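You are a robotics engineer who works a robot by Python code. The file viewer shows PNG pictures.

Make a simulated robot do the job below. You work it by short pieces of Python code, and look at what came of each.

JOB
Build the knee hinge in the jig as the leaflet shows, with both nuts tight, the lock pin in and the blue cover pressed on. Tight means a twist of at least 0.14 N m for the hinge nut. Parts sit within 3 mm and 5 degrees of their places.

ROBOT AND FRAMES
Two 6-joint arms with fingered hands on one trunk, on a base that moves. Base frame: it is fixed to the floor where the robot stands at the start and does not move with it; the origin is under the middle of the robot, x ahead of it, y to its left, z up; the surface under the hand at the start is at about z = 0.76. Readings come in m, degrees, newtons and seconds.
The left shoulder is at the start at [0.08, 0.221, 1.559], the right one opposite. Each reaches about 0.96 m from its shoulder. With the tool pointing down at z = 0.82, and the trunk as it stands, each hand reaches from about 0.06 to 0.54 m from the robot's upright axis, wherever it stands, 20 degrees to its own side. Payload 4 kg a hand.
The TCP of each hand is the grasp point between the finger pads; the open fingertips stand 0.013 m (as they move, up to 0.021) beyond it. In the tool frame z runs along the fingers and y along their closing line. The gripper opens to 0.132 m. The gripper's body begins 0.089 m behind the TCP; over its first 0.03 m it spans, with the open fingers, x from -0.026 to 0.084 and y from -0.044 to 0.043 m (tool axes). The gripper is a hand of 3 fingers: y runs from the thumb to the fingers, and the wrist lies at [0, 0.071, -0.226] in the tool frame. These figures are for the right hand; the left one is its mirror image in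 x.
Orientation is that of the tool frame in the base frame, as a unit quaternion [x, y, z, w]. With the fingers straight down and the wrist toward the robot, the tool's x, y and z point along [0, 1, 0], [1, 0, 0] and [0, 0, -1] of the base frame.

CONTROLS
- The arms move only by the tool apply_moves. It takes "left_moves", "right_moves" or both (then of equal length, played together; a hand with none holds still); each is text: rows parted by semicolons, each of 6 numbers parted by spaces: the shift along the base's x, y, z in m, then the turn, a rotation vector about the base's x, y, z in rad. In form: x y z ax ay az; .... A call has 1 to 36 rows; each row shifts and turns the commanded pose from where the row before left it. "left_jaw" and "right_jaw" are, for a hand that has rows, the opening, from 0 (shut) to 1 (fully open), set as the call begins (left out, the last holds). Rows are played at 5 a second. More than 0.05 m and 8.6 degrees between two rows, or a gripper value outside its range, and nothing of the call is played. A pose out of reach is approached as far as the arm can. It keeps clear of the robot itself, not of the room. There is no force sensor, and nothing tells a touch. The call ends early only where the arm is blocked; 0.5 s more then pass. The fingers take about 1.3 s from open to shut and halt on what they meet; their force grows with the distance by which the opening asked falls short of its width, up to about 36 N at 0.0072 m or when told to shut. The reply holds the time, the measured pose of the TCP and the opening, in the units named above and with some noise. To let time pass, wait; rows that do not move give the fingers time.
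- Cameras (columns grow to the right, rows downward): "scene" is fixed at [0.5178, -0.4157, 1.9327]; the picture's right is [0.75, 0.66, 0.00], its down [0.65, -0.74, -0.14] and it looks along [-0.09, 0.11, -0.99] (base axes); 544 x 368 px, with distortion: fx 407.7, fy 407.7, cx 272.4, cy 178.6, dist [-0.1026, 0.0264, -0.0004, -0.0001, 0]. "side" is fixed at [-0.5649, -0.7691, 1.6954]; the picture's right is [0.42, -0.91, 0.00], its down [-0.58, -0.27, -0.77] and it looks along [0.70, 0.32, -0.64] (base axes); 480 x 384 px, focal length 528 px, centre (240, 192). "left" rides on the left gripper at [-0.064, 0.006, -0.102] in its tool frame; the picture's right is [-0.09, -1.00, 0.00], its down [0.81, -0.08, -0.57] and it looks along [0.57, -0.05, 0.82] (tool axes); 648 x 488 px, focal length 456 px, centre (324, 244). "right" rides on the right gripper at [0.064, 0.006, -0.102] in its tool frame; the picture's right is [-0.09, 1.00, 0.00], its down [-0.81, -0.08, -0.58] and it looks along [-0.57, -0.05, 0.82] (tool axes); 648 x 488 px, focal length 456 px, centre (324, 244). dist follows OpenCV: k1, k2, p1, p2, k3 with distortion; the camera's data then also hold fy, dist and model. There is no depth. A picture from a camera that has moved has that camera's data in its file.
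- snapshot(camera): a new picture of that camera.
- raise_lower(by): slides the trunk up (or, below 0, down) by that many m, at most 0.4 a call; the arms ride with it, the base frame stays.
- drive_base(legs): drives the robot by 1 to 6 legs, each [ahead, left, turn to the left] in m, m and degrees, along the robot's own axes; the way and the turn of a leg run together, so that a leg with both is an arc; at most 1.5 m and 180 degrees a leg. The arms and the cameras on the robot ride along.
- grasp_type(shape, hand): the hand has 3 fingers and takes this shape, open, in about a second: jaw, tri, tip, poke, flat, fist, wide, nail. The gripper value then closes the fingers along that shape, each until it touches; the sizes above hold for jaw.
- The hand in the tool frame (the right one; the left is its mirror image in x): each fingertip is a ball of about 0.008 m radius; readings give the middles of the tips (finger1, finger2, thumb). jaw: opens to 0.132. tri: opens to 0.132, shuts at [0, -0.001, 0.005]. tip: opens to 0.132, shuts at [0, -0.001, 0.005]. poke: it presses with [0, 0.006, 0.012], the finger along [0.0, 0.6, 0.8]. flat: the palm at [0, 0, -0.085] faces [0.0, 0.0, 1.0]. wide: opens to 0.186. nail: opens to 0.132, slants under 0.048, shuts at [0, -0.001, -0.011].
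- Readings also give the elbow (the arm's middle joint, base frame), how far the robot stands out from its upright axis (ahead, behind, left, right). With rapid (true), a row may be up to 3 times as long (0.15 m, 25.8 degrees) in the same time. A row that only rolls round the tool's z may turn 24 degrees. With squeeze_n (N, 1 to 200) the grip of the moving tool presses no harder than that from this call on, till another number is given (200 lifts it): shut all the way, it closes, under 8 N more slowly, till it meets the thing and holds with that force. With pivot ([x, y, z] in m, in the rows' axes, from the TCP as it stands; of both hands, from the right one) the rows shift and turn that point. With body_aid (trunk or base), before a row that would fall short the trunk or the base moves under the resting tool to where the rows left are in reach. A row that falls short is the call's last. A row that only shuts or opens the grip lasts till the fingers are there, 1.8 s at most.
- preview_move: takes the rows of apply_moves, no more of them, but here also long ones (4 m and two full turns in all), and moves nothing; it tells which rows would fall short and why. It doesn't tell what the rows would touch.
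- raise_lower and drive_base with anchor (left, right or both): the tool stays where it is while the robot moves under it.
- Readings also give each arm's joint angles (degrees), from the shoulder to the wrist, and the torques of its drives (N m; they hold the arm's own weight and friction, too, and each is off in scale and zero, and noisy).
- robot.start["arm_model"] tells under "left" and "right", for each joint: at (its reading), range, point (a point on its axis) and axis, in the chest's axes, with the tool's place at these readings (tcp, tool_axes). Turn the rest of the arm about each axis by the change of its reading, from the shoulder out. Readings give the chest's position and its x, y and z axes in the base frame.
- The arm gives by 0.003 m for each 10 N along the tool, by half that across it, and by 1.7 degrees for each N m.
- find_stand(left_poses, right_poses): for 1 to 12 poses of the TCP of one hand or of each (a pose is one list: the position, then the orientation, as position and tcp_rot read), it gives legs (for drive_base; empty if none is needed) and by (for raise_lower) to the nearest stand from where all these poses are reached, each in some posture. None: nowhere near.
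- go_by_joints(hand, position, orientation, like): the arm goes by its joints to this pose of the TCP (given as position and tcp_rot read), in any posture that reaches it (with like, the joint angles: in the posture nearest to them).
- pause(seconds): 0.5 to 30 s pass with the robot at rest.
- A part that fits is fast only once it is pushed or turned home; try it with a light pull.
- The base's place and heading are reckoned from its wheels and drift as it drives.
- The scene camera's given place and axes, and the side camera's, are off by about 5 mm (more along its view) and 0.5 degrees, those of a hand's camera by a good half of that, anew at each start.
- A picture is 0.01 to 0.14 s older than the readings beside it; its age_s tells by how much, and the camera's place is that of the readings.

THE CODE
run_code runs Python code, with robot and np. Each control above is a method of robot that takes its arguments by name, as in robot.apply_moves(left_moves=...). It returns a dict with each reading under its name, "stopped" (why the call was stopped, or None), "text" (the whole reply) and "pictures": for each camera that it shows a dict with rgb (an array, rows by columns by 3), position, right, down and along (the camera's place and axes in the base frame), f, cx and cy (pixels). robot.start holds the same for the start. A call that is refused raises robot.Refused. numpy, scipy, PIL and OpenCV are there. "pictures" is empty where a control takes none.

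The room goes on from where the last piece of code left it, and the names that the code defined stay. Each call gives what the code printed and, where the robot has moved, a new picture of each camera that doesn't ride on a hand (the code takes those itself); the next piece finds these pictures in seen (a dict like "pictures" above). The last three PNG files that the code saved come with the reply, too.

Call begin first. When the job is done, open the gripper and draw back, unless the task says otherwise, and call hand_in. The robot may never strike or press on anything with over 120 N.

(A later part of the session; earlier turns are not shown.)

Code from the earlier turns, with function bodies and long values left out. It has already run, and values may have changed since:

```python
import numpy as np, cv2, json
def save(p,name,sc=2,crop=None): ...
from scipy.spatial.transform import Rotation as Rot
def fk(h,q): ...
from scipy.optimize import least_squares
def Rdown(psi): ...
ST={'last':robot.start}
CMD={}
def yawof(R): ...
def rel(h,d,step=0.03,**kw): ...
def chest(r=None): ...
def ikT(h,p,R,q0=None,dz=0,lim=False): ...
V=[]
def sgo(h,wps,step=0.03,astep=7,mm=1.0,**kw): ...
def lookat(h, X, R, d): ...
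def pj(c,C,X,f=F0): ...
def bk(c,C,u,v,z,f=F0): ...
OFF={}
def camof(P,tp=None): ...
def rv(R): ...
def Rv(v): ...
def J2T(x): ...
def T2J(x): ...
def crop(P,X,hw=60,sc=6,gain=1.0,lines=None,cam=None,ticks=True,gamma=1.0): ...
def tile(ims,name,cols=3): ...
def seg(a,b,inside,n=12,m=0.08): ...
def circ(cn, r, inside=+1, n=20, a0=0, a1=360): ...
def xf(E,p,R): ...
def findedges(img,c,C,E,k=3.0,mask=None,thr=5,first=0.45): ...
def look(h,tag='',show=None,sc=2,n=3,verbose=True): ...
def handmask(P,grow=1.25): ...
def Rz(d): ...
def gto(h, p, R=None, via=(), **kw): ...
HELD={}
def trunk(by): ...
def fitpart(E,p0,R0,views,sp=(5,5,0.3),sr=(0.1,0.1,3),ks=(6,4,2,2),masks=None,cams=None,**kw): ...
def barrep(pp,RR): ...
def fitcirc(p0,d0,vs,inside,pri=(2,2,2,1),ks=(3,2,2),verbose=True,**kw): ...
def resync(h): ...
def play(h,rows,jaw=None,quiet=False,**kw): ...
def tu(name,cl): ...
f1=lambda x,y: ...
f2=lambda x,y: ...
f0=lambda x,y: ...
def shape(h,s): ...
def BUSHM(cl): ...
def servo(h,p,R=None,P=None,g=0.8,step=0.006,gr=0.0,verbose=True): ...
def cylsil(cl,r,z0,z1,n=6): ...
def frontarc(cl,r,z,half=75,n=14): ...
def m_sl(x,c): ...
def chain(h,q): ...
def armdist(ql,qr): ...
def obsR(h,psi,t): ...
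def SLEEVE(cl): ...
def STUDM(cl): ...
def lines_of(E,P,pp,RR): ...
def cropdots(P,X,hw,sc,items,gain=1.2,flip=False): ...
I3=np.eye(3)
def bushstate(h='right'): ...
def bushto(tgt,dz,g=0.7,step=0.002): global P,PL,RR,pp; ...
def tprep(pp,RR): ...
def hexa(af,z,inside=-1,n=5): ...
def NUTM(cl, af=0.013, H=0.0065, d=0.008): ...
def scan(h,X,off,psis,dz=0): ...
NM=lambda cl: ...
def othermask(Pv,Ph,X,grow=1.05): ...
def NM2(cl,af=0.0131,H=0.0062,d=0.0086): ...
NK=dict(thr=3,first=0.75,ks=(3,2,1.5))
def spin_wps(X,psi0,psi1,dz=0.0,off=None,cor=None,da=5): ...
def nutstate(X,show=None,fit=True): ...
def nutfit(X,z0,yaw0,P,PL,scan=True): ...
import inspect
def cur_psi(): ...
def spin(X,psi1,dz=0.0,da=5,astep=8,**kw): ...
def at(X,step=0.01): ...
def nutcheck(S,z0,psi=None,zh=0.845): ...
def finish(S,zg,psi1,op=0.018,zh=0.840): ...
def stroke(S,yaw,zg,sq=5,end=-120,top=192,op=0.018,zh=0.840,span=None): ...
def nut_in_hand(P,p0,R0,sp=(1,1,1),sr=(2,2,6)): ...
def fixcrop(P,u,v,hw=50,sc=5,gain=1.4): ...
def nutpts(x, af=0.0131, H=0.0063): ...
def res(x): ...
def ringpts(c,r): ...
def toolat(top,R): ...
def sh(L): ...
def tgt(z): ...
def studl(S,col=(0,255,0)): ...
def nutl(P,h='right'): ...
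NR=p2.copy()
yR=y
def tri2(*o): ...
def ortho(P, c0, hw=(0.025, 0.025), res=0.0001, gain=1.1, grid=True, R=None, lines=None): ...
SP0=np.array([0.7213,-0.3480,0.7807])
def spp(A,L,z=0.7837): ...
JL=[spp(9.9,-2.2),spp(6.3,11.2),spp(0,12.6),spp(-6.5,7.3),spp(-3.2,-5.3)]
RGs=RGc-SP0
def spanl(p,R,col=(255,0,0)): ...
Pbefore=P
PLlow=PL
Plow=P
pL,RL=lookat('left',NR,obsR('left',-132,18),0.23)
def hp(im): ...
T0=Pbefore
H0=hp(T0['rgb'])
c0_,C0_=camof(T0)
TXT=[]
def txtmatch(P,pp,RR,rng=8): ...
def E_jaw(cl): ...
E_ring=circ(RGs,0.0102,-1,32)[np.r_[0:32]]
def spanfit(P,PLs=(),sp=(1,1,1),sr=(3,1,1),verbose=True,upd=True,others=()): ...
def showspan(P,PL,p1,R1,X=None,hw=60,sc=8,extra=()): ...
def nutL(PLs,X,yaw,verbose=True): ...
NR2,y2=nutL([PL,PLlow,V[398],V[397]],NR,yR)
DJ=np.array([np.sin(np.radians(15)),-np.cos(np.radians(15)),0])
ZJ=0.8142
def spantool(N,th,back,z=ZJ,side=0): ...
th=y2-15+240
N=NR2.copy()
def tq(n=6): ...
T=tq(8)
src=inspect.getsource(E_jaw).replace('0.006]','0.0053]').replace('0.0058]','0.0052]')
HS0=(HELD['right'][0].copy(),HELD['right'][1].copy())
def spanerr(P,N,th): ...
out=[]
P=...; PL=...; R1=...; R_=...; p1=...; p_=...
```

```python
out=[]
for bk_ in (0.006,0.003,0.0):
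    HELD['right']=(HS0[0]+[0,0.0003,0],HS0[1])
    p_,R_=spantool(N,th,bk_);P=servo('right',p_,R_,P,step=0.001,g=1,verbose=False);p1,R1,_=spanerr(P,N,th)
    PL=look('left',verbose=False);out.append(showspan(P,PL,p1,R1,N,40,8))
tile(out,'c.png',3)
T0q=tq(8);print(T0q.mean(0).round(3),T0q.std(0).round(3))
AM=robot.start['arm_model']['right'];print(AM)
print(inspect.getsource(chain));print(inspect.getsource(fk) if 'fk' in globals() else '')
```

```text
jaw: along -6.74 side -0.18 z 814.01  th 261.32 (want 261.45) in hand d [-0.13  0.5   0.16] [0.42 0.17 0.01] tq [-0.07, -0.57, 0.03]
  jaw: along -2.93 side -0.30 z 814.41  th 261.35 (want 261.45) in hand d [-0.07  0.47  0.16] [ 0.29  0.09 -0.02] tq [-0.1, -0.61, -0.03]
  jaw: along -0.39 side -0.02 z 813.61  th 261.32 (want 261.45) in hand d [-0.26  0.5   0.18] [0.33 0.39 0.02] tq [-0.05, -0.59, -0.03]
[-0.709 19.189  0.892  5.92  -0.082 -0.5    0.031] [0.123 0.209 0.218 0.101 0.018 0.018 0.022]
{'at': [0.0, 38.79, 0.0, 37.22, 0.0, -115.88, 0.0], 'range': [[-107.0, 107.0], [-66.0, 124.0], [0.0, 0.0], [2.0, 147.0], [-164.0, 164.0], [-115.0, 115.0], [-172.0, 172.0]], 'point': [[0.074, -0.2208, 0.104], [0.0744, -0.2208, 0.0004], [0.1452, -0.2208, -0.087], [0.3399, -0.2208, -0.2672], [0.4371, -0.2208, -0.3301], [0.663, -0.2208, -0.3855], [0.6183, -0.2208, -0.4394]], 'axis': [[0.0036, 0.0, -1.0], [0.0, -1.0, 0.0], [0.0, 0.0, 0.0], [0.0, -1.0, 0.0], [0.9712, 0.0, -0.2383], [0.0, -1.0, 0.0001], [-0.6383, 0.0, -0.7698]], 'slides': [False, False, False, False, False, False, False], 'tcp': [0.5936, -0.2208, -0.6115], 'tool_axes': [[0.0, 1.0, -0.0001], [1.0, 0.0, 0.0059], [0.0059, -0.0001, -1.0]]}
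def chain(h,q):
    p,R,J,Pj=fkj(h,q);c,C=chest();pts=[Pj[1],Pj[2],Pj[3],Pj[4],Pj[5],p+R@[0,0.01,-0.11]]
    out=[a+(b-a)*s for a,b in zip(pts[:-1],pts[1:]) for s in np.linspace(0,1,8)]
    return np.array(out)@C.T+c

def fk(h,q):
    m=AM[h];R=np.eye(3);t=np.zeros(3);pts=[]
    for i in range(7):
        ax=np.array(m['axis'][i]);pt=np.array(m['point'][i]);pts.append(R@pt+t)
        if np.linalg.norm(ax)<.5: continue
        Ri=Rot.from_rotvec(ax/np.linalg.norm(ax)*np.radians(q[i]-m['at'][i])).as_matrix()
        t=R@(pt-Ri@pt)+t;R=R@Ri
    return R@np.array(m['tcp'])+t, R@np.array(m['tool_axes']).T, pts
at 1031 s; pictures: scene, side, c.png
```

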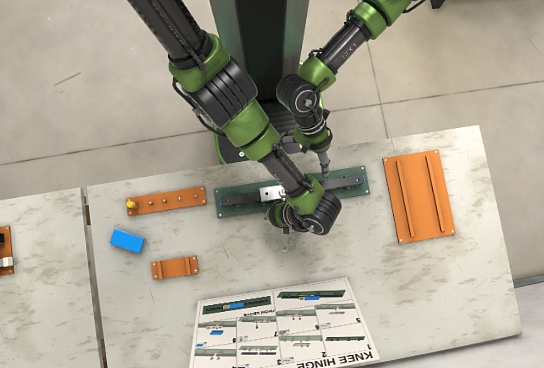

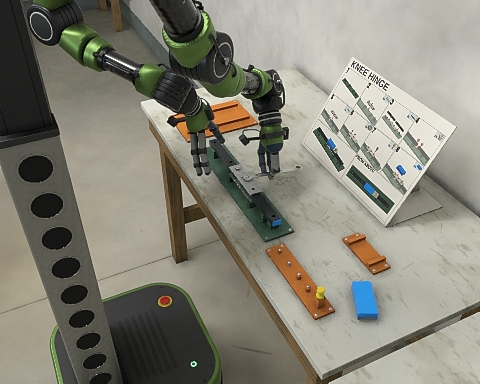

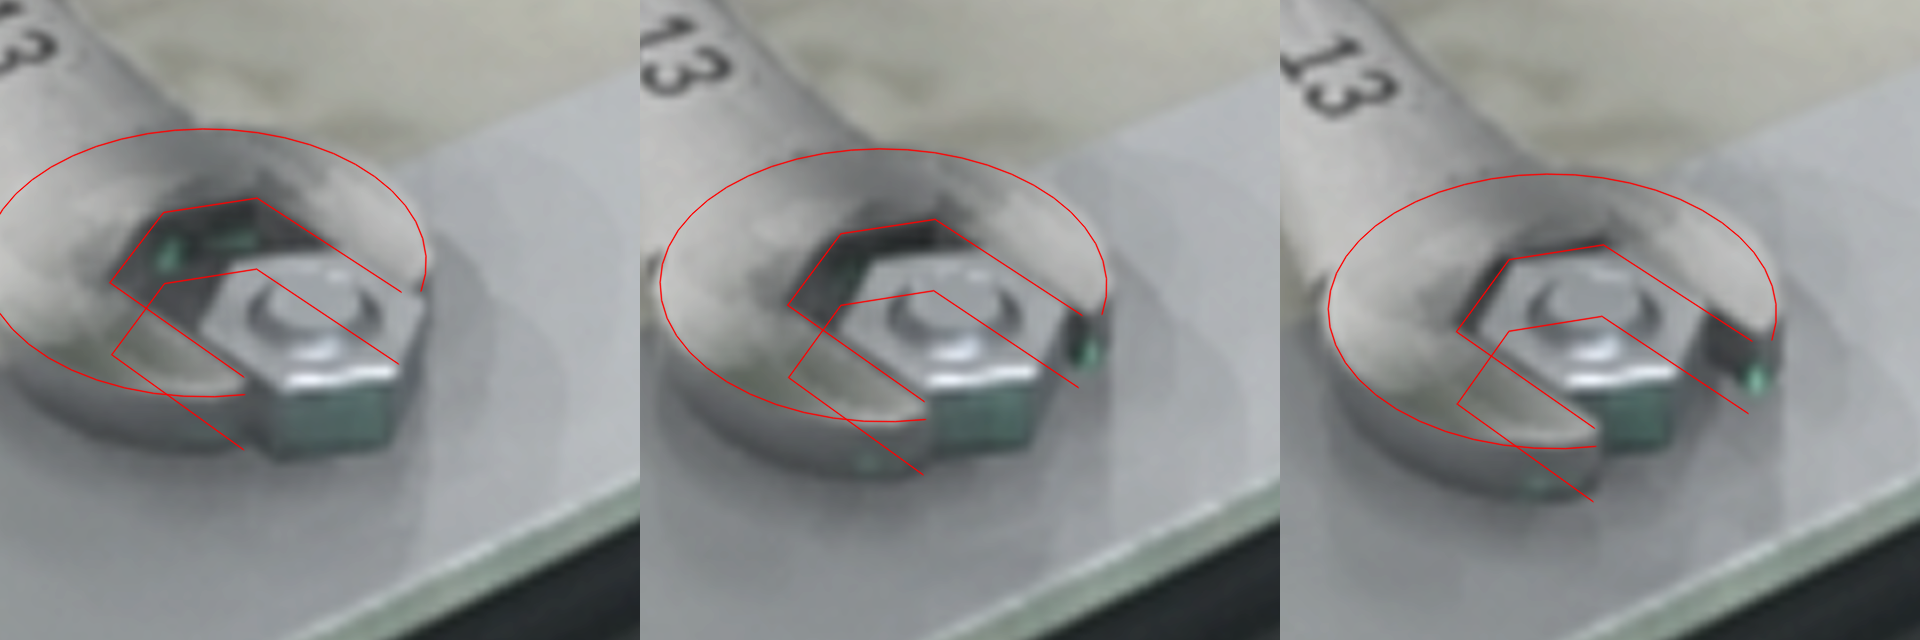

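```python
AM=robot.start['arm_model']
def jac(q):
    p,R,pts=fk('right',q);c,C=chest();m=AM['right'];Rr=np.eye(3);ax=[]
    for i in range(7):
        a_=np.array(m['axis'][i],float)
        if np.linalg.norm(a_)<.5: ax.append(np.zeros(3));continue
        a_/=np.linalg.norm(a_);ax.append(C@Rr@a_);Rr=Rr@Rot.from_rotvec(a_*np.radians(q[i]-m['at'][i])).as_matrix()
    return np.array(ax),np.array(pts)@C.T+c
def wrench(dT,q,X):
    # wrench that the arm puts on the nut, about X
    ax,pts=jac(q);A_=np.hstack([np.cross(ax,X-pts),ax]);sg=np.array([.35,.45,9,.25,.03,.04,.03]);pr=np.array([20,20,5,.04,.04,5])
    W=np.vstack([A_/sg[:,None],np.diag(1/pr)]);x=np.linalg.lstsq(W,np.r_[dT/sg,np.zeros(6)],rcond=None)[0];return x,np.sqrt(np.diag(np.linalg.inv(W.T@W)))
def turnby(N,d,da=2):
    p0,R0=CMD['right'];c=np.r_[N[:2],0]-np.r_[OFF['right'][:2],0];n=max(1,int(np.ceil(abs(d)/da)))
    return sgo('right',[(c+Rz(d*s)@(p0-c),Rz(d*s)@R0) for s in np.linspace(0,1,n+1)[1:]],quiet=True)
def step(N,d,th,n=4,pic=True):
    global P,PL
    turnby(N,d);T=tq(n).mean(0);P=look('right',verbose=False);p1,R1,th1=spanerr(P,N,th)
    rec=dict(th=th,th1=th1,T=T,q=P['q'],hand=yawof(P['tool'][1]),cmd=(CMD['right'][0].copy(),CMD['right'][1].copy()),tips=P['tips'][:,1])
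    if pic: PL=look('left',verbose=False);rec['im']=showspan(P,PL,p1,R1,N,40,6)
    print('   T',T.round(2),'tips',rec['tips']);return rec
OFF['right']=np.r_[(P['tool'][0]-P['cmd'][0])[:2],0.0025]
rel('right',[0,0,0.0005],quiet=True)
LOG=[];thc=th
for k in range(6):
    thc-=4;LOG.append(step(N,-4,thc))
    w_,sd=wrench(LOG[-1]['T']-LOG[0]['T'],LOG[-1]['q'],np.r_[N[:2],ZJ]);print('   rough wrench',w_.round(2))
    if abs(LOG[-1]['th1']-thc%360)>2.0 or abs(LOG[-1]['T'][6]-LOG[0]['T'][6])>0.2: break
tile([r['im'] for r in LOG],'c.png',3)
```

```text
jaw: along 0.50 side -0.26 z 814.14  th 257.51 (want 257.45) in hand d [-0.1   0.44  0.13] [0.25 0.13 0.05] tq [-0.06, -0.67, -0.04]
   T [-0.8  18.52  0.92  5.81 -0.07 -0.63 -0.02] tips [ 0.0129  0.0117 -0.0123]
   rough wrench [0. 0. 0. 0. 0. 0.]
  jaw: along 0.47 side -0.31 z 814.27  th 253.02 (want 253.45) in hand d [0.03 1.1  0.11] [0.18 0.06 0.61] tq [-0.16, -0.66, 0.0]
   T [-0.39 18.48  0.84  5.8  -0.16 -0.66  0.01] tips [ 0.0129  0.0117 -0.0123]
   rough wrench [ 0.17 -0.39  0.08  0.01  0.   -0.03]
  jaw: along 0.52 side -0.21 z 814.48  th 249.25 (want 249.45) in hand d [0.07 0.88 0.11] [ 0.13 -0.    0.44] tq [-0.12, -0.64, -0.05]
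   T [-0.38 18.36  0.83  5.93 -0.16 -0.65 -0.02] tips [ 0.0129  0.0117 -0.0123]
   rough wrench [ 0.17 -0.33  0.17  0.01  0.    0.  ]
  jaw: along 0.35 side -0.05 z 813.90  th 245.31 (want 245.45) in hand d [-0.16  0.65  0.14] [0.16 0.27 0.26] tq [-0.04, -0.66, 0.01]
   T [-0.7  17.95  0.9   5.96 -0.08 -0.69  0.02] tips [ 0.0129  0.0117 -0.0123]
   rough wrench [-0.11 -0.21 -0.01  0.   -0.   -0.06]
  jaw: along 0.44 side -0.16 z 813.95  th 241.52 (want 241.45) in hand d [-0.09  0.5   0.12] [0.25 0.17 0.13] tq [-0.04, -0.69, 0.02]
   T [-0.68 18.16  0.99  5.72 -0.04 -0.68 -0.01] tips [ 0.0129  0.0117 -0.0123]
   rough wrench [-0.26 -0.06 -0.15  0.    0.   -0.04]
  jaw: along 0.46 side -0.14 z 814.20  th 237.40 (want 237.45) in hand d [0.04 0.78 0.11] [0.18 0.07 0.36] tq [-0.11, -0.68, 0.01]
   T [-0.53 18.06  0.84  5.79 -0.11 -0.7   0.02] tips [ 0.0129  0.0117 -0.0123]
   rough wrench [-0.11 -0.34 -0.1   0.    0.   -0.06]
at 1049 s; pictures: scene, side, c.png
```

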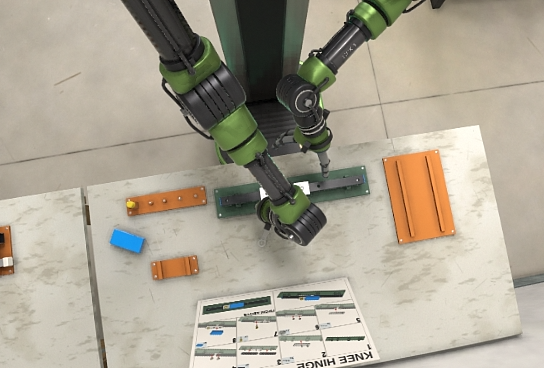

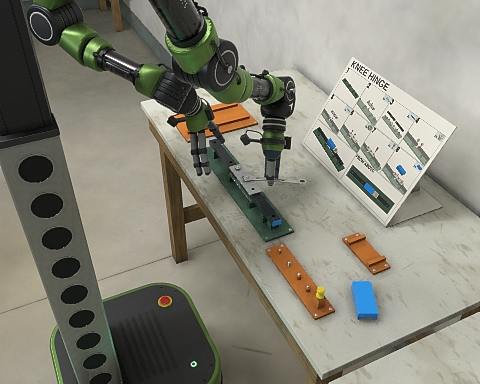

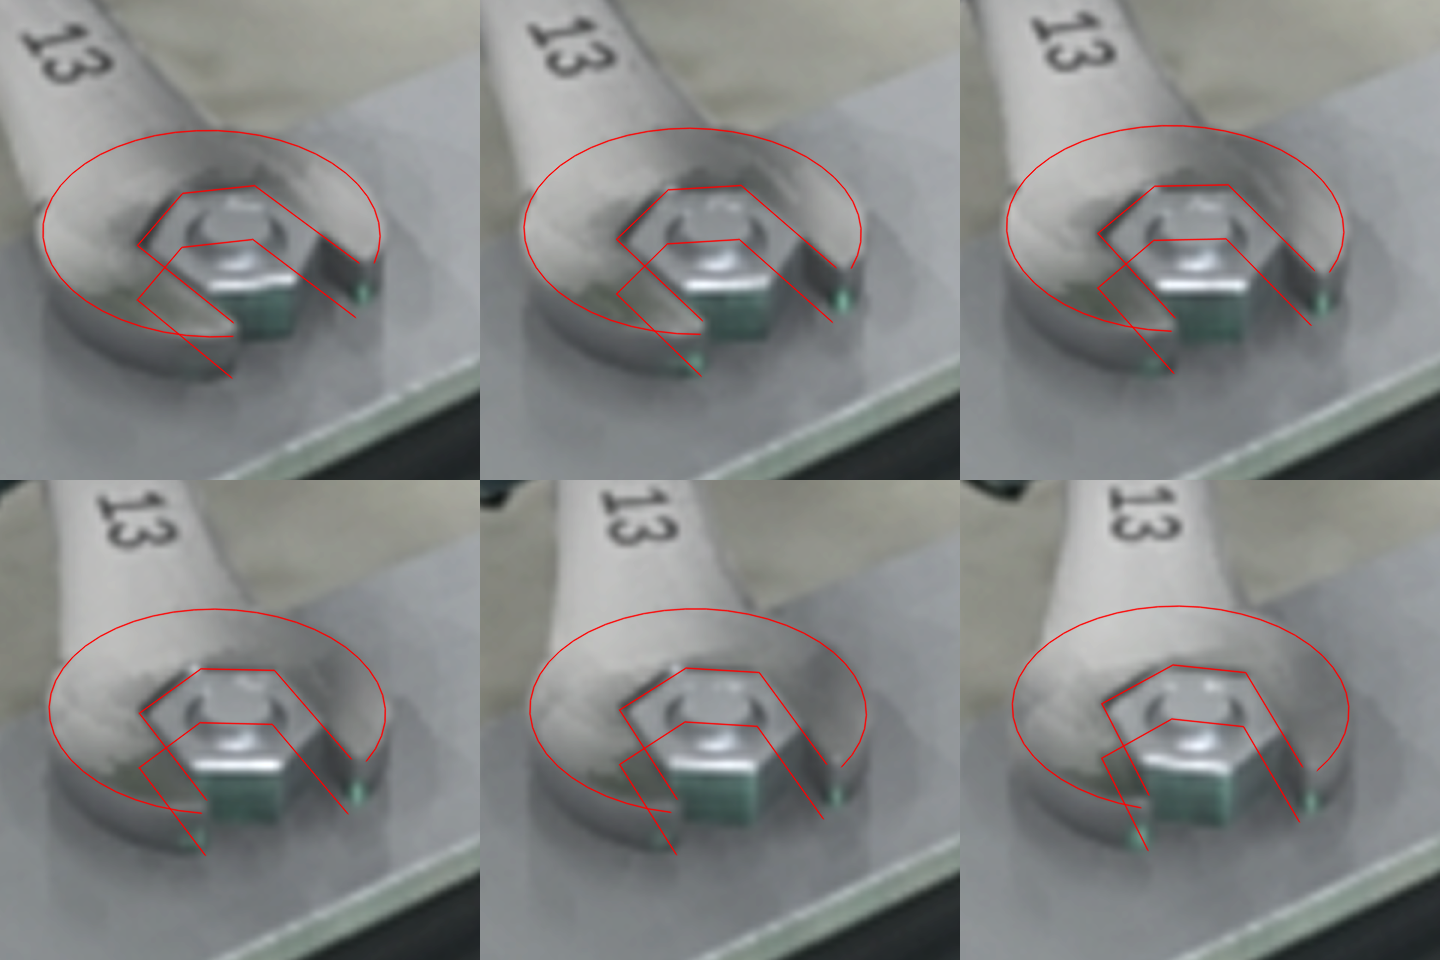

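```python
for k in range(4):
    thc-=4;LOG.append(step(N,-4,thc))
    w_,sd=wrench(LOG[-1]['T']-LOG[0]['T'],LOG[-1]['q'],np.r_[N[:2],ZJ]);print('   rough wrench',w_.round(2))
    if abs(LOG[-1]['th1']-thc%360)>2.0 or abs(LOG[-1]['T'][6]-LOG[0]['T'][6])>0.2: break
print(sd)
tile([r['im'] for r in LOG[-4:]],'c.png',4)
```

```text
jaw: along 0.27 side 0.01 z 813.70  th 233.20 (want 233.45) in hand d [-0.18  0.55  0.16] [0.15 0.31 0.17] tq [-0.01, -0.75, -0.02]
   T [-0.64 17.64  0.84  5.78 -0.01 -0.73 -0.  ] tips [ 0.0129  0.0117 -0.0123]
   rough wrench [-0.51 -0.1  -0.24  0.   -0.   -0.07]
  jaw: along 0.41 side -0.09 z 814.04  th 229.41 (want 229.45) in hand d [-0.12  0.47  0.11] [0.13 0.19 0.11] tq [0.11, -0.78, -0.06]
   T [-0.7  17.3   0.9   5.67  0.11 -0.76 -0.05] tips [ 0.0129  0.0117 -0.0123]
   rough wrench [-0.96  0.23 -0.43  0.01  0.   -0.08]
  jaw: along 0.37 side -0.06 z 814.34  th 225.23 (want 225.45) in hand d [0.05 0.79 0.11] [0.24 0.07 0.36] tq [-0.04, -0.79, 0.05]
   T [-0.39 17.13  0.94  5.84 -0.05 -0.79  0.03] tips [ 0.0129  0.0117 -0.0123]
   rough wrench [-0.62 -0.39 -0.24  0.01 -0.   -0.12]
  jaw: along 0.37 side -0.07 z 814.58  th 221.25 (want 221.45) in hand d [0.22 0.91 0.11] [ 0.02 -0.03  0.45] tq [-0.2, -0.77, 0.07]
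   T [-0.08 16.88  0.9   6.   -0.21 -0.78  0.08] tips [ 0.0129  0.0117 -0.0123]
   rough wrench [-0.3  -0.98 -0.19  0.01 -0.   -0.12]
[0.2539 0.2141 0.5374 0.0392 0.0398 0.0387]
at 1061 s; pictures: scene, side, c.png
```

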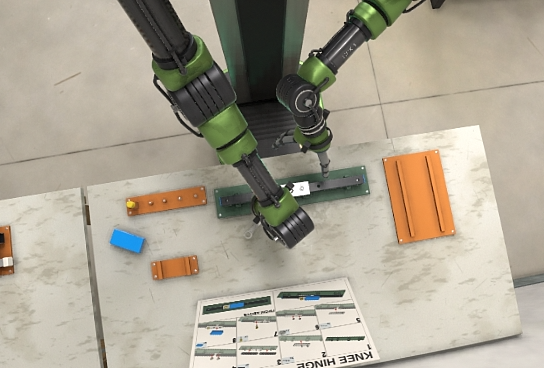

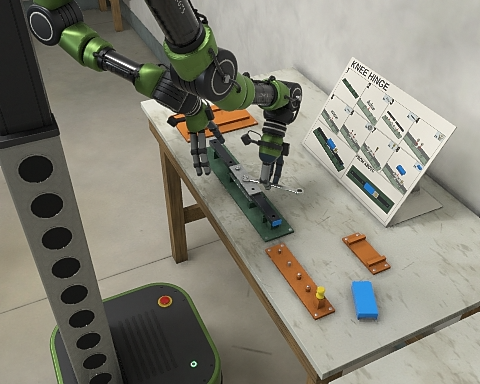

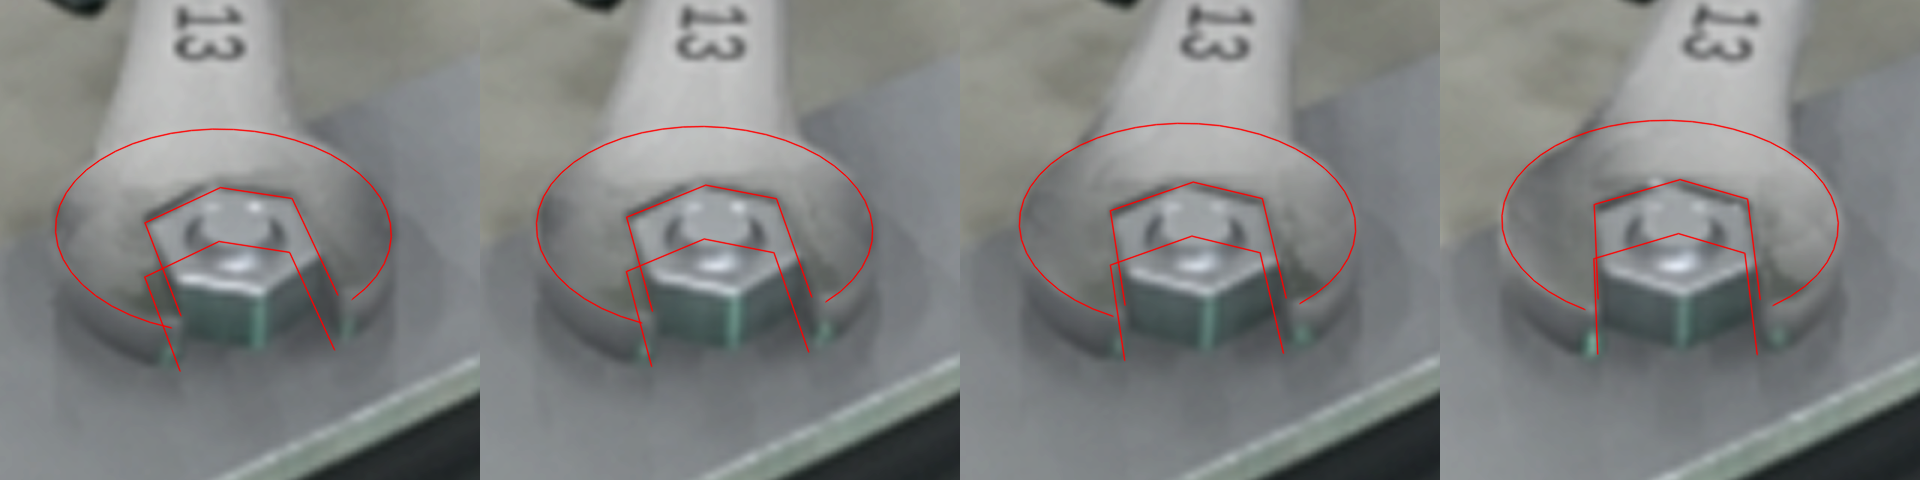

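```python
def disengage(N,thc,back=3.0):
    global P
    turnby(N,back);thc+=back;d=Rz(thc)@DJ
    rel('right',-d*0.016,0.002,quiet=True);P=look('right',verbose=False);spanerr(P,N,thc)
    rel('right',[0,0,0.010],0.005,quiet=True);return thc
def baseline(N,th0,th1,z=ZJ+0.010,da=8):
    HELD['right']=HS0;p_,R_=spantool(N,th0+6,0,z=z);cur=np.degrees(np.arctan2(*( (CMD['right'][1]@HS0[1])[[1,0],0])))%360
    ths=np.linspace(cur,th0+6,8)[1:];sgo('right',[(spantool(N,t_,0,z=z)[0]-OFF['right'],spantool(N,t_,0,z=z)[1]) for t_ in ths],quiet=True)
    B=[];t_=th0+6
    for t2 in np.arange(th0,th1-0.1,-da):
        turnby(N,t2-t_);t_=t2;B.append(np.r_[t2,tq(4).mean(0)])
    B=np.array(B);co=np.polyfit(B[:,0],B[:,1:],2);print('baseline resid',(B[:,1:]-np.array([np.polyval(co[:,j],B[:,0]) for j in range(7)]).T).std(0).round(3));return co,t_
def base(co,t): return np.array([np.polyval(co[:,j],t) for j in range(7)])
thc=disengage(N,thc)
PL=look('left',verbose=False);N2,y2=nutL([PL],N,thc+15+3);nutL([PL],N,thc+15-3)
im=cropdots(PL,N2,30,10,[(NM2,N2,Rz(y2),(255,0,0))],flip=True)
coR,tb=baseline(N,285,221)
for r in LOG: print(round(r['th'],1),wrench(r['T']-base(coR,r['th']),r['q'],np.r_[N[:2],ZJ])[0].round(2))
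tile([im],'c.png',1)
```

```text
jaw: along -16.13 side -0.16 z 813.75  th 224.29 (want 224.45) in hand d [-0.09  0.48  0.13] [0.42 0.19 0.13] tq [-0.01, -0.56, -0.02]
nut [ -0.28 -25.22 817.53] yaw -120.4
nut [ -0.28 -25.22 817.53] yaw -121.1
baseline resid [0.059 0.075 0.023 0.02  0.008 0.008 0.011]
257.5 [-0.44 -0.31 -0.09 -0.    0.   -0.03]
253.5 [-0.21 -0.71 -0.    0.    0.   -0.05]
249.5 [-0.14 -0.65  0.1   0.    0.   -0.01]
245.5 [-0.35 -0.54 -0.05 -0.   -0.   -0.06]
241.5 [-0.43 -0.41 -0.14 -0.    0.   -0.03]
237.5 [-0.19 -0.71 -0.04 -0.    0.   -0.03]
233.5 [-0.5  -0.49 -0.11 -0.    0.   -0.04]
229.5 [-0.85 -0.19 -0.21  0.    0.   -0.03]
225.5 [-0.41 -0.86  0.07  0.    0.   -0.06]
221.5 [ 0.02 -1.5   0.22  0.    0.   -0.04]
at 1097 s; pictures: scene, side, c.png
```

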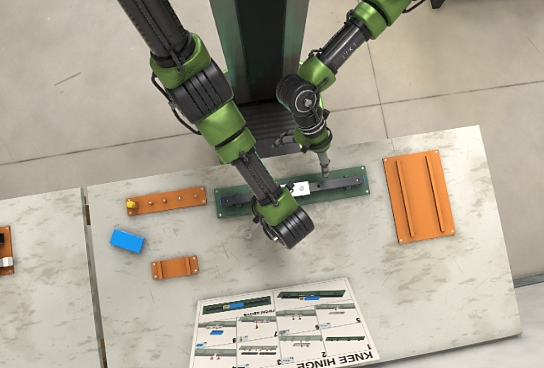

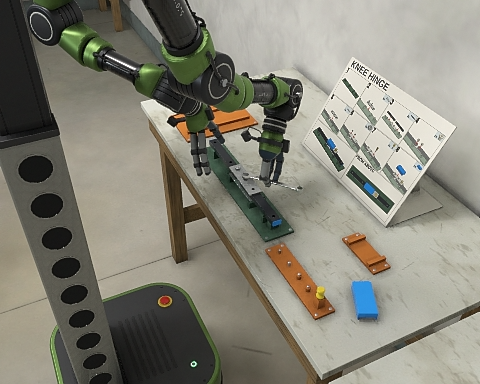

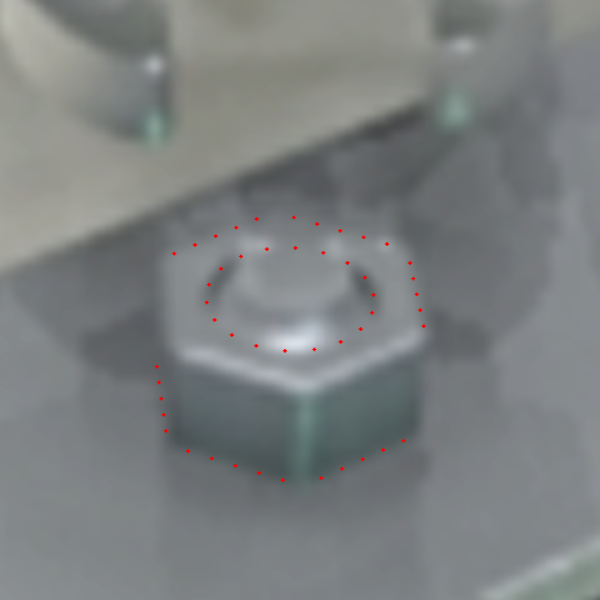

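```python
def engage(N,th):
    global P,PL
    HELD['right']=(HS0[0]+[0,0.0004,0],HS0[1]);HN=HELD['right']
    cur=np.degrees(np.arctan2(*((CMD['right'][1]@HS0[1])[[1,0],0])))%360
    ths=np.linspace(cur,th,max(2,int(abs(cur-th)/8)+2))[1:];z=max(ZJ+0.010,CMD['right'][0][2]+OFF['right'][2]-0.004) if False else ZJ+0.010
    sgo('right',[(spantool(N,t_,0.018,z=z)[0]-OFF['right'],spantool(N,t_,0.018,z=z)[1]) for t_ in ths],quiet=True)
    P=look('right',verbose=False);p_,R_=spantool(N,th,0.017,z=ZJ+0.001);P=servo('right',p_,R_,P,gr=1,step=0.004,verbose=False)
    out=[]
    for bk_ in (0.0138,0.0128,0.011,0.008,0.004,0.0):
        HELD['right']=HN;p_,R_=spantool(N,th,bk_);P=servo('right',p_,R_,P,step=0.001,g=0.8 if bk_>0.01 else 1,verbose=False);p1,R1,th1=spanerr(P,N,th)
        al=(p1-N)@(Rz(th)@DJ)
        if al<-bk_-0.0017 or abs(th1-th%360)>2.5:
            PL=look('left',verbose=False);tile([showspan(P,PL,p1,R1,N,40,8)],'c.png',1);raise RuntimeError('jaw held up')
    PL=look('left',verbose=False);OFF['right']=np.r_[(P['tool'][0]-P['cmd'][0])[:2],0.0025]
    return showspan(P,PL,p1,R1,N,40,6)
def tighten(N,thc,co,goal=0.45,thmin=221):
    L_=[];m=0
    while thc>thmin+0.5:
        d=min(5 if m<0.09 else 2,thc-thmin);thc-=d;turnby(N,-d);T=tq(3).mean(0);q=np.array(ST['last']['right_joint angles'],float)
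        w_,_=wrench(T-base(co,thc),q,np.r_[N[:2],ZJ]);m=-w_[5];L_.append((thc,m))
        if m>0.09:
            Pq=look('right',verbose=False);spanerr(Pq,N,thc)
        print('th %.1f  M %.2f  F %s'%(thc,m,w_[:3].round(1)))
        if m>goal or np.linalg.norm(w_[:3])>12: break
    return thc,L_
th=284.3;N=0.5*(N+N2);im=engage(N,th)
thc,L1=tighten(N,th,coR)
P=look('right',verbose=False);PL=look('left',verbose=False);p1,R1,_=spanerr(P,N,thc)
tile([im,showspan(P,PL,p1,R1,N,40,6)],'c.png',2)
```

```text
jaw: along -13.86 side 0.04 z 814.17  th 284.17 (want 284.30) in hand d [-0.05  0.38  0.13] [0.29 0.09 0.16] tq [-0.17, -0.51, -0.01]
  jaw: along -12.98 side 0.08 z 813.72  th 284.22 (want 284.30) in hand d [-0.11  0.31  0.14] [0.28 0.17 0.09] tq [-0.12, -0.51, -0.02]
  jaw: along -11.28 side 0.08 z 814.11  th 284.19 (want 284.30) in hand d [-0.2   0.54  0.14] [0.37 0.29 0.11] tq [-0.16, -0.57, -0.05]
  jaw: along -8.50 side -0.05 z 814.32  th 284.42 (want 284.30) in hand d [-0.22  0.22  0.15] [ 0.44  0.29 -0.14] tq [-0.16, -0.49, -0.05]
  jaw: along -4.03 side 0.01 z 813.98  th 284.34 (want 284.30) in hand d [-0.25  0.34  0.18] [ 0.35  0.33 -0.05] tq [-0.18, -0.33, 0.07]
  jaw: along -0.26 side -0.17 z 814.10  th 284.49 (want 284.30) in hand d [-0.21  0.18  0.16] [ 0.33  0.28 -0.19] tq [-0.15, -0.48, -0.06]
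th 279.3  M 0.07  F [ 1.3 -0.5  0.2]
  jaw: along 0.30 side -0.09 z 814.40  th 274.46 (want 274.30) in hand d [-0.05  0.23  0.15] [ 0.23  0.26 -0.21] tq [-0.43, -0.37, 0.15]
th 274.3  M 0.09  F [ 1.3 -0.7  0.2]
th 272.3  M 0.05  F [ 1.1 -0.6  0.3]
  jaw: along 0.19 side -0.12 z 814.34  th 267.48 (want 267.30) in hand d [-0.04  0.18  0.19] [ 0.12  0.26 -0.21] tq [-0.47, -0.45, 0.21]
th 267.3  M 0.11  F [ 1.4 -0.9  0.3]
  jaw: along -0.01 side -0.07 z 813.94  th 265.54 (want 265.30) in hand d [-0.09  0.06  0.22] [ 0.27  0.43 -0.27] tq [-0.55, -0.31, 0.25]
th 265.3  M 0.11  F [ 2.2 -0.9  0.1]
  jaw: along -0.00 side -0.13 z 814.13  th 263.79 (want 263.30) in hand d [-0.01 -0.18  0.21] [ 0.11  0.35 -0.5 ] tq [-0.6, -0.31, 0.26]
th 263.3  M 0.13  F [ 2.3 -1.   0.1]
  jaw: along 0.06 side -0.11 z 814.37  th 261.29 (want 261.30) in hand d [0.1  0.4  0.18] [ 0.13  0.27 -0.04] tq [-0.67, -0.39, 0.3]
th 261.3  M 0.15  F [ 2.3 -1.5  0.1]
  jaw: along -0.07 side 0.06 z 813.51  th 259.64 (want 259.30) in hand d [-0.39 -0.02  0.27] [ 0.05  0.55 -0.38] tq [-0.3, -0.68, 0.11]
th 259.3  M 0.12  F [ 0.2 -1.3 -0.2]
  jaw: along 0.07 side 0.01 z 813.92  th 257.34 (want 257.30) in hand d [-0.35  0.31  0.23] [ 0.17  0.44 -0.1 ] tq [-0.19, -0.82, 0.0]
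th 257.3  M 0.09  F [-0.6 -1.1  0.4]
th 255.3  M 0.07  F [-0.6 -1.2 -0. ]
  jaw: along 0.18 side -0.05 z 814.27  th 250.15 (want 250.30) in hand d [-0.17  0.45  0.17] [ 0.01  0.32 -0.  ] tq [-0.29, -0.84, 0.02]
th 250.3  M 0.13  F [-0.3 -1.7  0.1]
th 248.3  M 0.09  F [ 0.2 -1.3  0.4]
  jaw: along 0.11 side -0.10 z 813.83  th 243.28 (want 243.30) in hand d [-0.42  0.27  0.19] [ 0.08  0.48 -0.16] tq [-0.01, -1.08, -0.13]
th 243.3  M 0.11  F [-1.9 -1.3 -0.1]
  jaw: along 0.15 side -0.16 z 814.20  th 240.74 (want 241.30) in hand d [-0.18  0.56  0.15] [0.21 0.33 0.21] tq [-0.23, -0.94, -0.03]
th 241.3  M 0.10  F [-1.  -1.7 -0.3]
  jaw: along 0.12 side -0.09 z 814.14  th 238.63 (want 239.30) in hand d [-0.06  0.92  0.15] [0.23 0.34 0.52] tq [-0.42, -0.87, 0.12]
th 239.3  M 0.13  F [-0.1 -2.3 -0.2]
  jaw: along 0.26 side -0.24 z 814.58  th 236.68 (want 237.30) in hand d [0.14 0.82 0.11] [0.02 0.14 0.42] tq [-0.48, -0.84, 0.15]
th 237.3  M 0.16  F [ 0.1 -2.5 -0.1]
  jaw: along 0.22 side -0.10 z 814.50  th 234.70 (want 235.30) in hand d [0.04 0.61 0.11] [0.14 0.23 0.25] tq [-0.39, -0.85, 0.15]
th 235.3  M 0.15  F [-0.2 -2.3 -0.2]
  jaw: along 0.29 side -0.22 z 814.58  th 232.99 (want 233.30) in hand d [0.04 0.87 0.09] [0.15 0.15 0.4 ] tq [-0.29, -1.05, 0.03]
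th 233.3  M 0.17  F [-0.7 -2.3 -0.2]
  jaw: along 0.35 side -0.28 z 814.71  th 231.16 (want 231.30) in hand d [0.05 0.64 0.09] [0.08 0.08 0.2 ] tq [-0.24, -1.08, 0.04]
th 231.3  M 0.16  F [-1.1 -2.1  0.1]
  jaw: along 0.07 side -0.10 z 813.79  th 228.99 (want 229.30) in hand d [-0.11  0.66  0.17] [0.13 0.47 0.21] tq [-0.45, -1.04, 0.16]
th 229.3  M 0.22  F [-0.7 -2.9 -0.5]
  jaw: along 0.11 side -0.12 z 813.95  th 226.92 (want 227.30) in hand d [-0.15  0.67  0.15] [0.13 0.42 0.22] tq [-0.26, -1.08, 0.09]
th 227.3  M 0.18  F [-1.2 -2.3 -0.4]
  jaw: along 0.15 side -0.22 z 814.13  th 225.26 (want 225.30) in hand d [-0.11  0.27  0.13] [ 0.11  0.33 -0.07] tq [-0.13, -0.85, 0.12]
th 225.3  M 0.11  F [-0.6 -1.5 -0.5]
  jaw: along 0.30 side -0.22 z 814.63  th 223.76 (want 223.30) in hand d [ 0.07 -0.27  0.11] [ 0.11  0.16 -0.59] tq [-0.31, -1.0, 0.15]
th 223.3  M 0.19  F [-0.6 -2.3 -0.1]
  jaw: along 0.25 side -0.24 z 814.65  th 221.32 (want 221.30) in hand d [0.19 0.27 0.13] [ 0.08  0.19 -0.21] tq [-0.51, -1.12, 0.24]
th 221.3  M 0.22  F [-0.7 -3.4 -0.3]
  jaw: along 0.26 side -0.24 z 814.65  th 221.32 (want 221.30) in hand d [0.18 0.27 0.14] [ 0.08  0.19 -0.21] tq [-0.51, -1.12, 0.24]
at 1162 s; pictures: scene, side, c.png
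```

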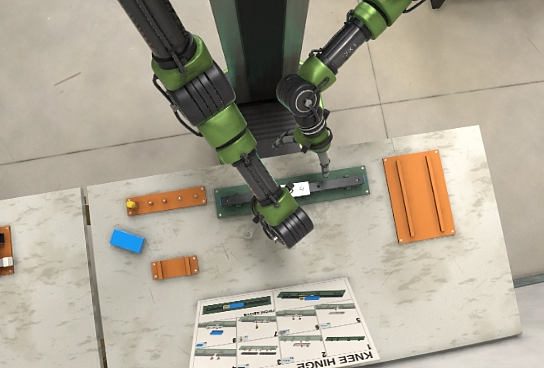

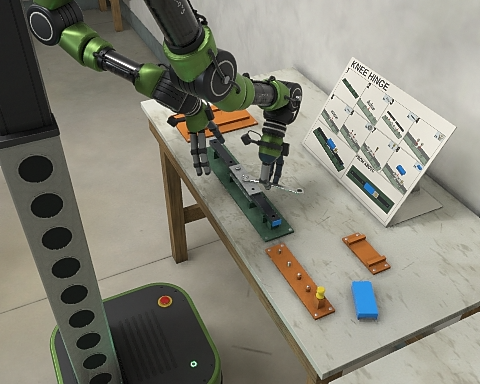

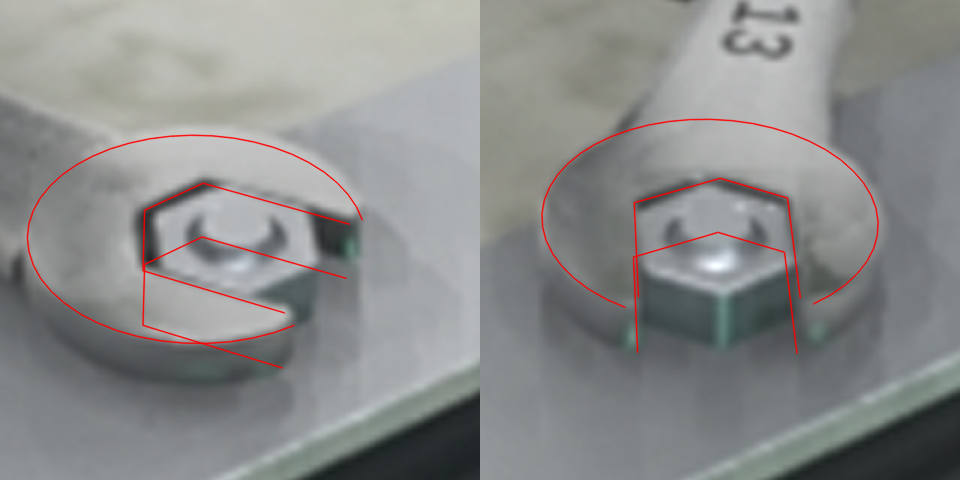

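```python
def tighten(N,thc,co,goal=0.3,thmin=221,da=4):
    L_=[]
    while thc>thmin+0.5:
        d=min(da,thc-thmin);thc-=d;turnby(N,-d);T=tq(3).mean(0);q=np.array(ST['last']['right_joint angles'],float)
        w_,_=wrench(T-base(co,thc),q,np.r_[N[:2],ZJ]);m=-w_[5];L_.append((thc,m))
        print('th %.1f M %.2f F %s'%(thc,m,w_[:3].round(1)),end=' | ')
        if (len(L_)>2 and np.mean([l[1] for l in L_[-3:]])>goal) or m>0.6 or np.linalg.norm(w_[:3])>12: break
    print();return thc,L_
thc=disengage(N,thc,4)
PL=look('left',verbose=False);N2,y2=nutL([PL],N,thc+15)
th=y2%60-15+240+(60 if y2%60<30 else 0);print(th)
N=0.5*(N+N2);im=engage(N,th)
thc,L2=tighten(N,th,coR,goal=0.30)
P=look('right',verbose=False);PL=look('left',verbose=False);p1,R1,_=spanerr(P,N,thc)
tile([im,showspan(P,PL,p1,R1,N,40,6)],'c.png',2)
```

```text
jaw: along -16.39 side 1.43 z 813.89  th 225.65 (want 225.30) in hand d [-0.36 -0.24  0.24] [ 0.28  0.56 -0.49] tq [0.01, -0.52, -0.05]
nut [ -0.15 -25.02 817.52] yaw -119.7
285.2518998723702
  jaw: along -14.17 side 0.64 z 813.53  th 285.62 (want 285.25) in hand d [-0.38 -0.3   0.25] [ 0.28  0.59 -0.55] tq [-0.22, -0.33, 0.04]
  jaw: along -13.44 side 0.12 z 814.69  th 285.62 (want 285.25) in hand d [-0.38 -0.29  0.25] [ 0.26  0.59 -0.55] tq [-0.14, -0.49, -0.01]
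  jaw: along -11.16 side 0.24 z 813.76  th 285.51 (want 285.25) in hand d [-0.37 -0.16  0.26] [ 0.3   0.57 -0.44] tq [-0.16, -0.52, -0.05]
  jaw: along -8.77 side 0.19 z 812.87  th 285.26 (want 285.25) in hand d [-0.36  0.1   0.3 ] [ 0.23  0.54 -0.22] tq [-0.19, -0.51, -0.04]
  jaw: along -3.36 side 0.22 z 814.42  th 285.03 (want 285.25) in hand d [-0.29  0.4   0.27] [0.25 0.48 0.01] tq [-0.31, -0.45, -0.05]
  jaw: along -0.44 side 0.14 z 813.97  th 285.17 (want 285.25) in hand d [-0.12  0.1   0.13] [ 0.23  0.27 -0.09] tq [-0.18, -0.45, 0.01]
th 281.3 M 0.14 F [ 1.1 -1.6 -0. ] | th 277.3 M 0.19 F [ 1.  -1.8  0.2] | th 273.3 M 0.22 F [ 1.1 -2.3  0.2] | th 269.3 M 0.20 F [-0.1 -2.5 -0.1] | th 265.3 M 0.22 F [ 0.4 -2.7 -0.1] | th 261.3 M 0.25 F [-0.  -3.1  0. ] | th 257.3 M 0.25 F [-0.5 -3.1 -0. ] | th 253.3 M 0.26 F [-0.2 -3.2  0.2] | th 249.3 M 0.30 F [-0.7 -3.2  0.1] | th 245.3 M 0.28 F [-1.7 -3.4  0.1] | th 241.3 M 0.31 F [-1.5 -3.4 -0.1] | th 237.3 M 0.32 F [-1.9 -3.7  0.1] | 
  jaw: along -0.35 side -0.14 z 814.43  th 238.52 (want 237.25) in hand d [ 0.06 -0.48  0.12] [ 0.1   0.08 -0.92] tq [-0.45, -1.38, 0.08]
at 1205 s; pictures: scene, side, c.png
```

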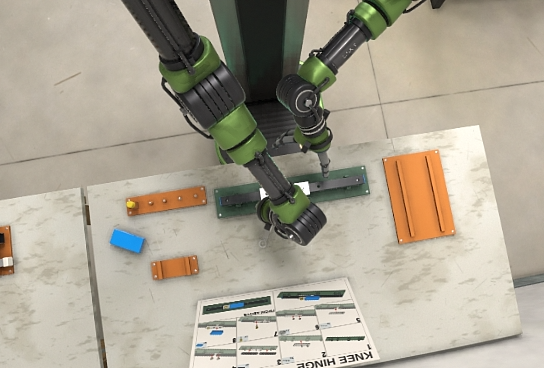

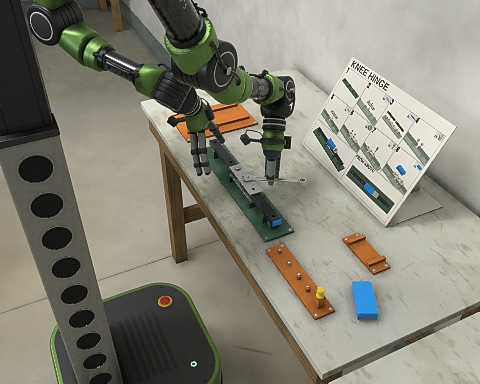

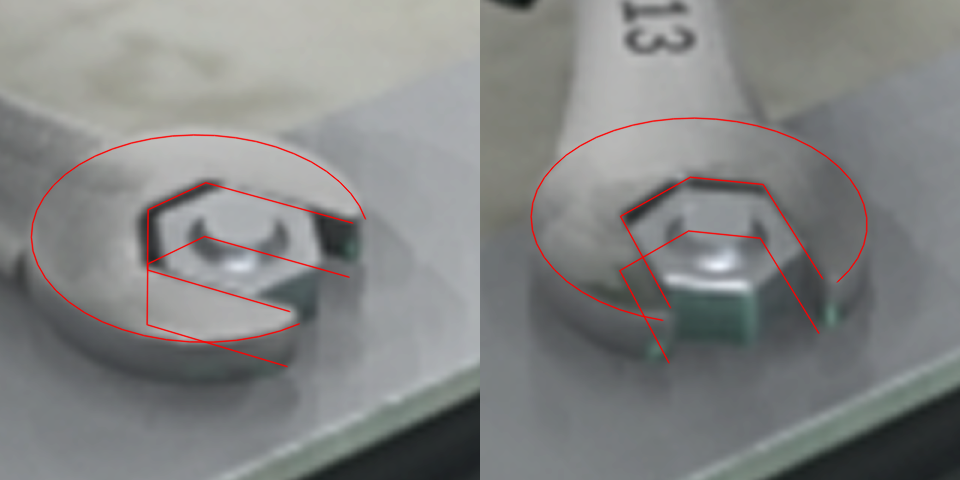

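```python
thc=disengage(N,thc,4.5)
PL=look('left',verbose=False);NRf,yRf=nutL([PL],N,thc+15);print('right nut final yaw',yRf%60)
NL=np.r_[J2T([0,0.0248,0])[:2],0.8175]
pL,RL=lookat('left',NL,obsR('left',-132,18),0.24)
qL,e=ikT('left',pL,RL);print(qL.round(0),e)
qR=None
for psi in (58,82,114):
    R_=Rdown(psi);qR,e=ikT('right',NL-R_@[0.068,0,0.004],R_,qR);print(psi,qR.round(0),e<1e-3,armdist(qL,qR).round(3))
gto('left',pL,RL,quiet=True)
PL=look('left');NL,yL=nutL([PL],NL,2.6)
tile([cropdots(PL,NL,30,10,[(NM2,NL,Rz(yL),(255,0,0))],flip=True),cropdots(PL,NRf,30,10,[(NM2,NRf,Rz(yRf),(255,0,0))],flip=True)],'c.png',2)
```

```text
jaw: along -15.70 side 1.12 z 813.76  th 242.50 (want 241.75) in hand d [-0.06 -0.37  0.11] [ 0.27  0.13 -0.61] tq [-0.03, -0.47, 0.0]
nut [ -0.19 -25.03 817.51] yaw -103.2
right nut final yaw 16.757958206729498
[-43. -28.   0. 104. -45. -67. -68.] 6.657923465876173e-08
58 [-35.  34.   0.  21. -14. -92. -18.] True 0.197
82 [-40.  31.   0.  28. -25. -90. -35.] False 0.169
114 [-46.  32.   0.  24. -38. -77. -52.] True 0.131
#499 left n=360 e=0.05 d=[-1.06 -0.71  0.69 -0.11  0.04 -0.07] tool=[478.22 173.77 886.43] true-cmd=[ 0.31 -1.04  3.25] [ 0.01  0.44 -0.13]
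nut [  0.18  25.   817.5 ] yaw 1.5
at 1210 s; pictures: scene, side, c.png
```

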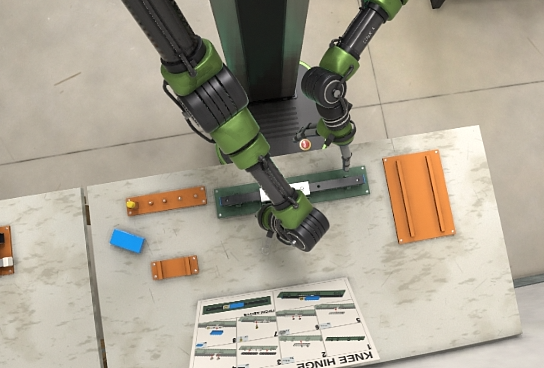

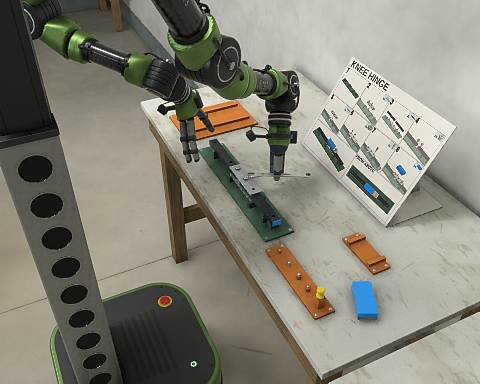

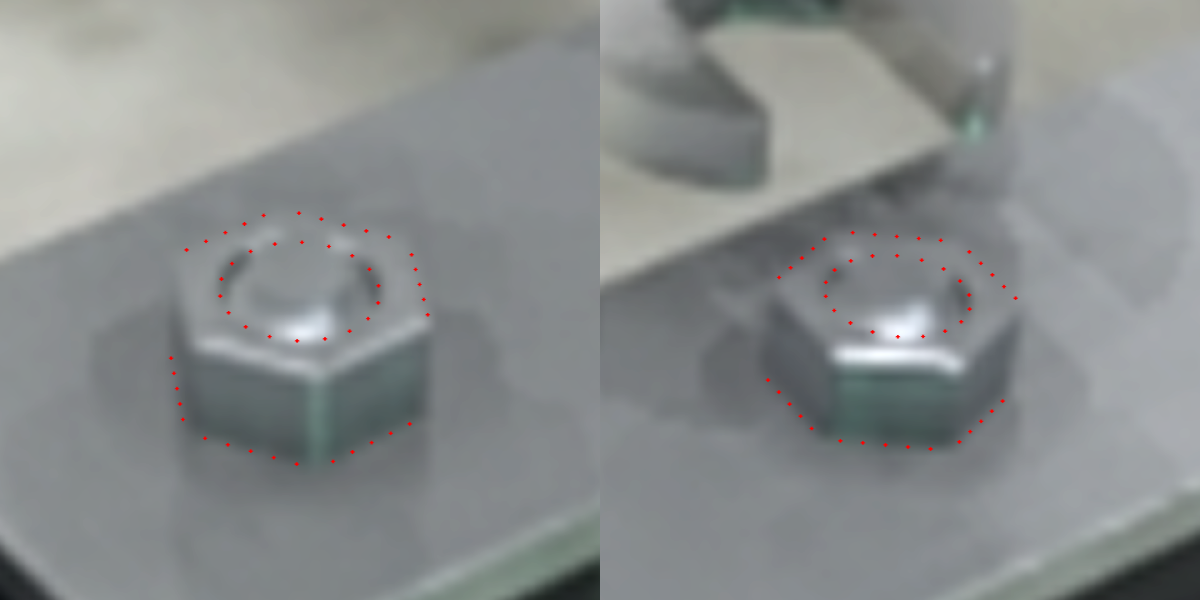

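```python
rel('right',[0,0,0.025],quiet=True);rel('left',[0,0,0.025],quiet=True);trunk(-0.025)
HELD['right']=HS0
OFF['right']=np.array([-0.0003,0.0005,0.0025])
p_,R_=spantool(NL,245,0.0,z=ZJ+0.012);gto('right',p_,R_,step=0.015)
coL,tb=baseline(NL,287,223)
th=yL%60-15+300;N=NL.copy();print(th)
im=engage(N,th)
thc,L3=tighten(N,th,coL,goal=0.30,thmin=222)
P=look('right',verbose=False);PL=look('left',verbose=False);p1,R1,_=spanerr(P,N,thc)
tile([im,showspan(P,PL,p1,R1,N,40,6)],'c.png',2)
```

```text
trunk 1.5671 1.5435 None
l t=1213.1 p=[0.48   0.1738 0.8867] yaw=-132.1 z=[ 0.224 -0.206 -0.953] err_mm=[ 2.1 -1.   3.5] err_deg=[ 0.1  0.3 -0.1] w=0.1318 q=[-44 -29   0 109 -44 -71 -70] ch=1.544 stop=None
r t=1213.1 p=[0.6319 0.0285 0.8286] yaw=61.5 z=[ 0.003  0.01  -1.   ] err_mm=[-3.1  0.6  3.3] err_deg=[ 0.1 -0.2 -0.1] w=0.0105 q=[ -30   21    0   49  -20 -104  -31] ch=1.544 stop=None
r t=1214.9 p=[0.6192 0.0863 0.8304] yaw=64.3 z=[-0.     0.016 -1.   ] err_mm=[-1.5  1.1  3. ] err_deg=[ 0.4 -0.  -0.3] w=0.0105 q=[ -37   25    0   44  -18 -104  -26] ch=1.544 stop=None
baseline resid [0.039 0.118 0.042 0.063 0.005 0.008 0.006]
286.4883887040366
NOT PLAYED right worst margin (np.float64(-0.5), 'row', 2, 'of', 3, 'j', 3, array([-44.,  37.,   0.,  19., -35., -79., -48.])) end [-44.  37.   0.  19. -35. -79. -48.]

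Traceback (most recent call last):
  File "code151", line 8, in <module>
    im=engage(N,th)
  File "code148", line 8, in engage
    P=look('right',verbose=False);p_,R_=spantool(N,th,0.017,z=ZJ+0.001);P=servo('right',p_,R_,P,gr=1,step=0.004,verbose=False)
                                                                          ~~~~~^^^^^^^^^^^^^^^^^^^^^^^^^^^^^^^^^^^^^^^^^^^^^^^
  File "code60", line 6, in servo
    sgo(h,[(CMD[h][0]+d,Rn)],step=step,quiet=True);P=look(h,verbose=False)
    ~~~^^^^^^^^^^^^^^^^^^^^^^^^^^^^^^^^^^^^^^^^^^^
  File "code12", line 16, in sgo
    print('NOT PLAYED',f.getvalue());raise RuntimeError('limit')
                                     ^^^^^^^^^^^^^^^^^^^^^^^^^^^
RuntimeError: limit
at 1251 s; pictures: scene, side
```

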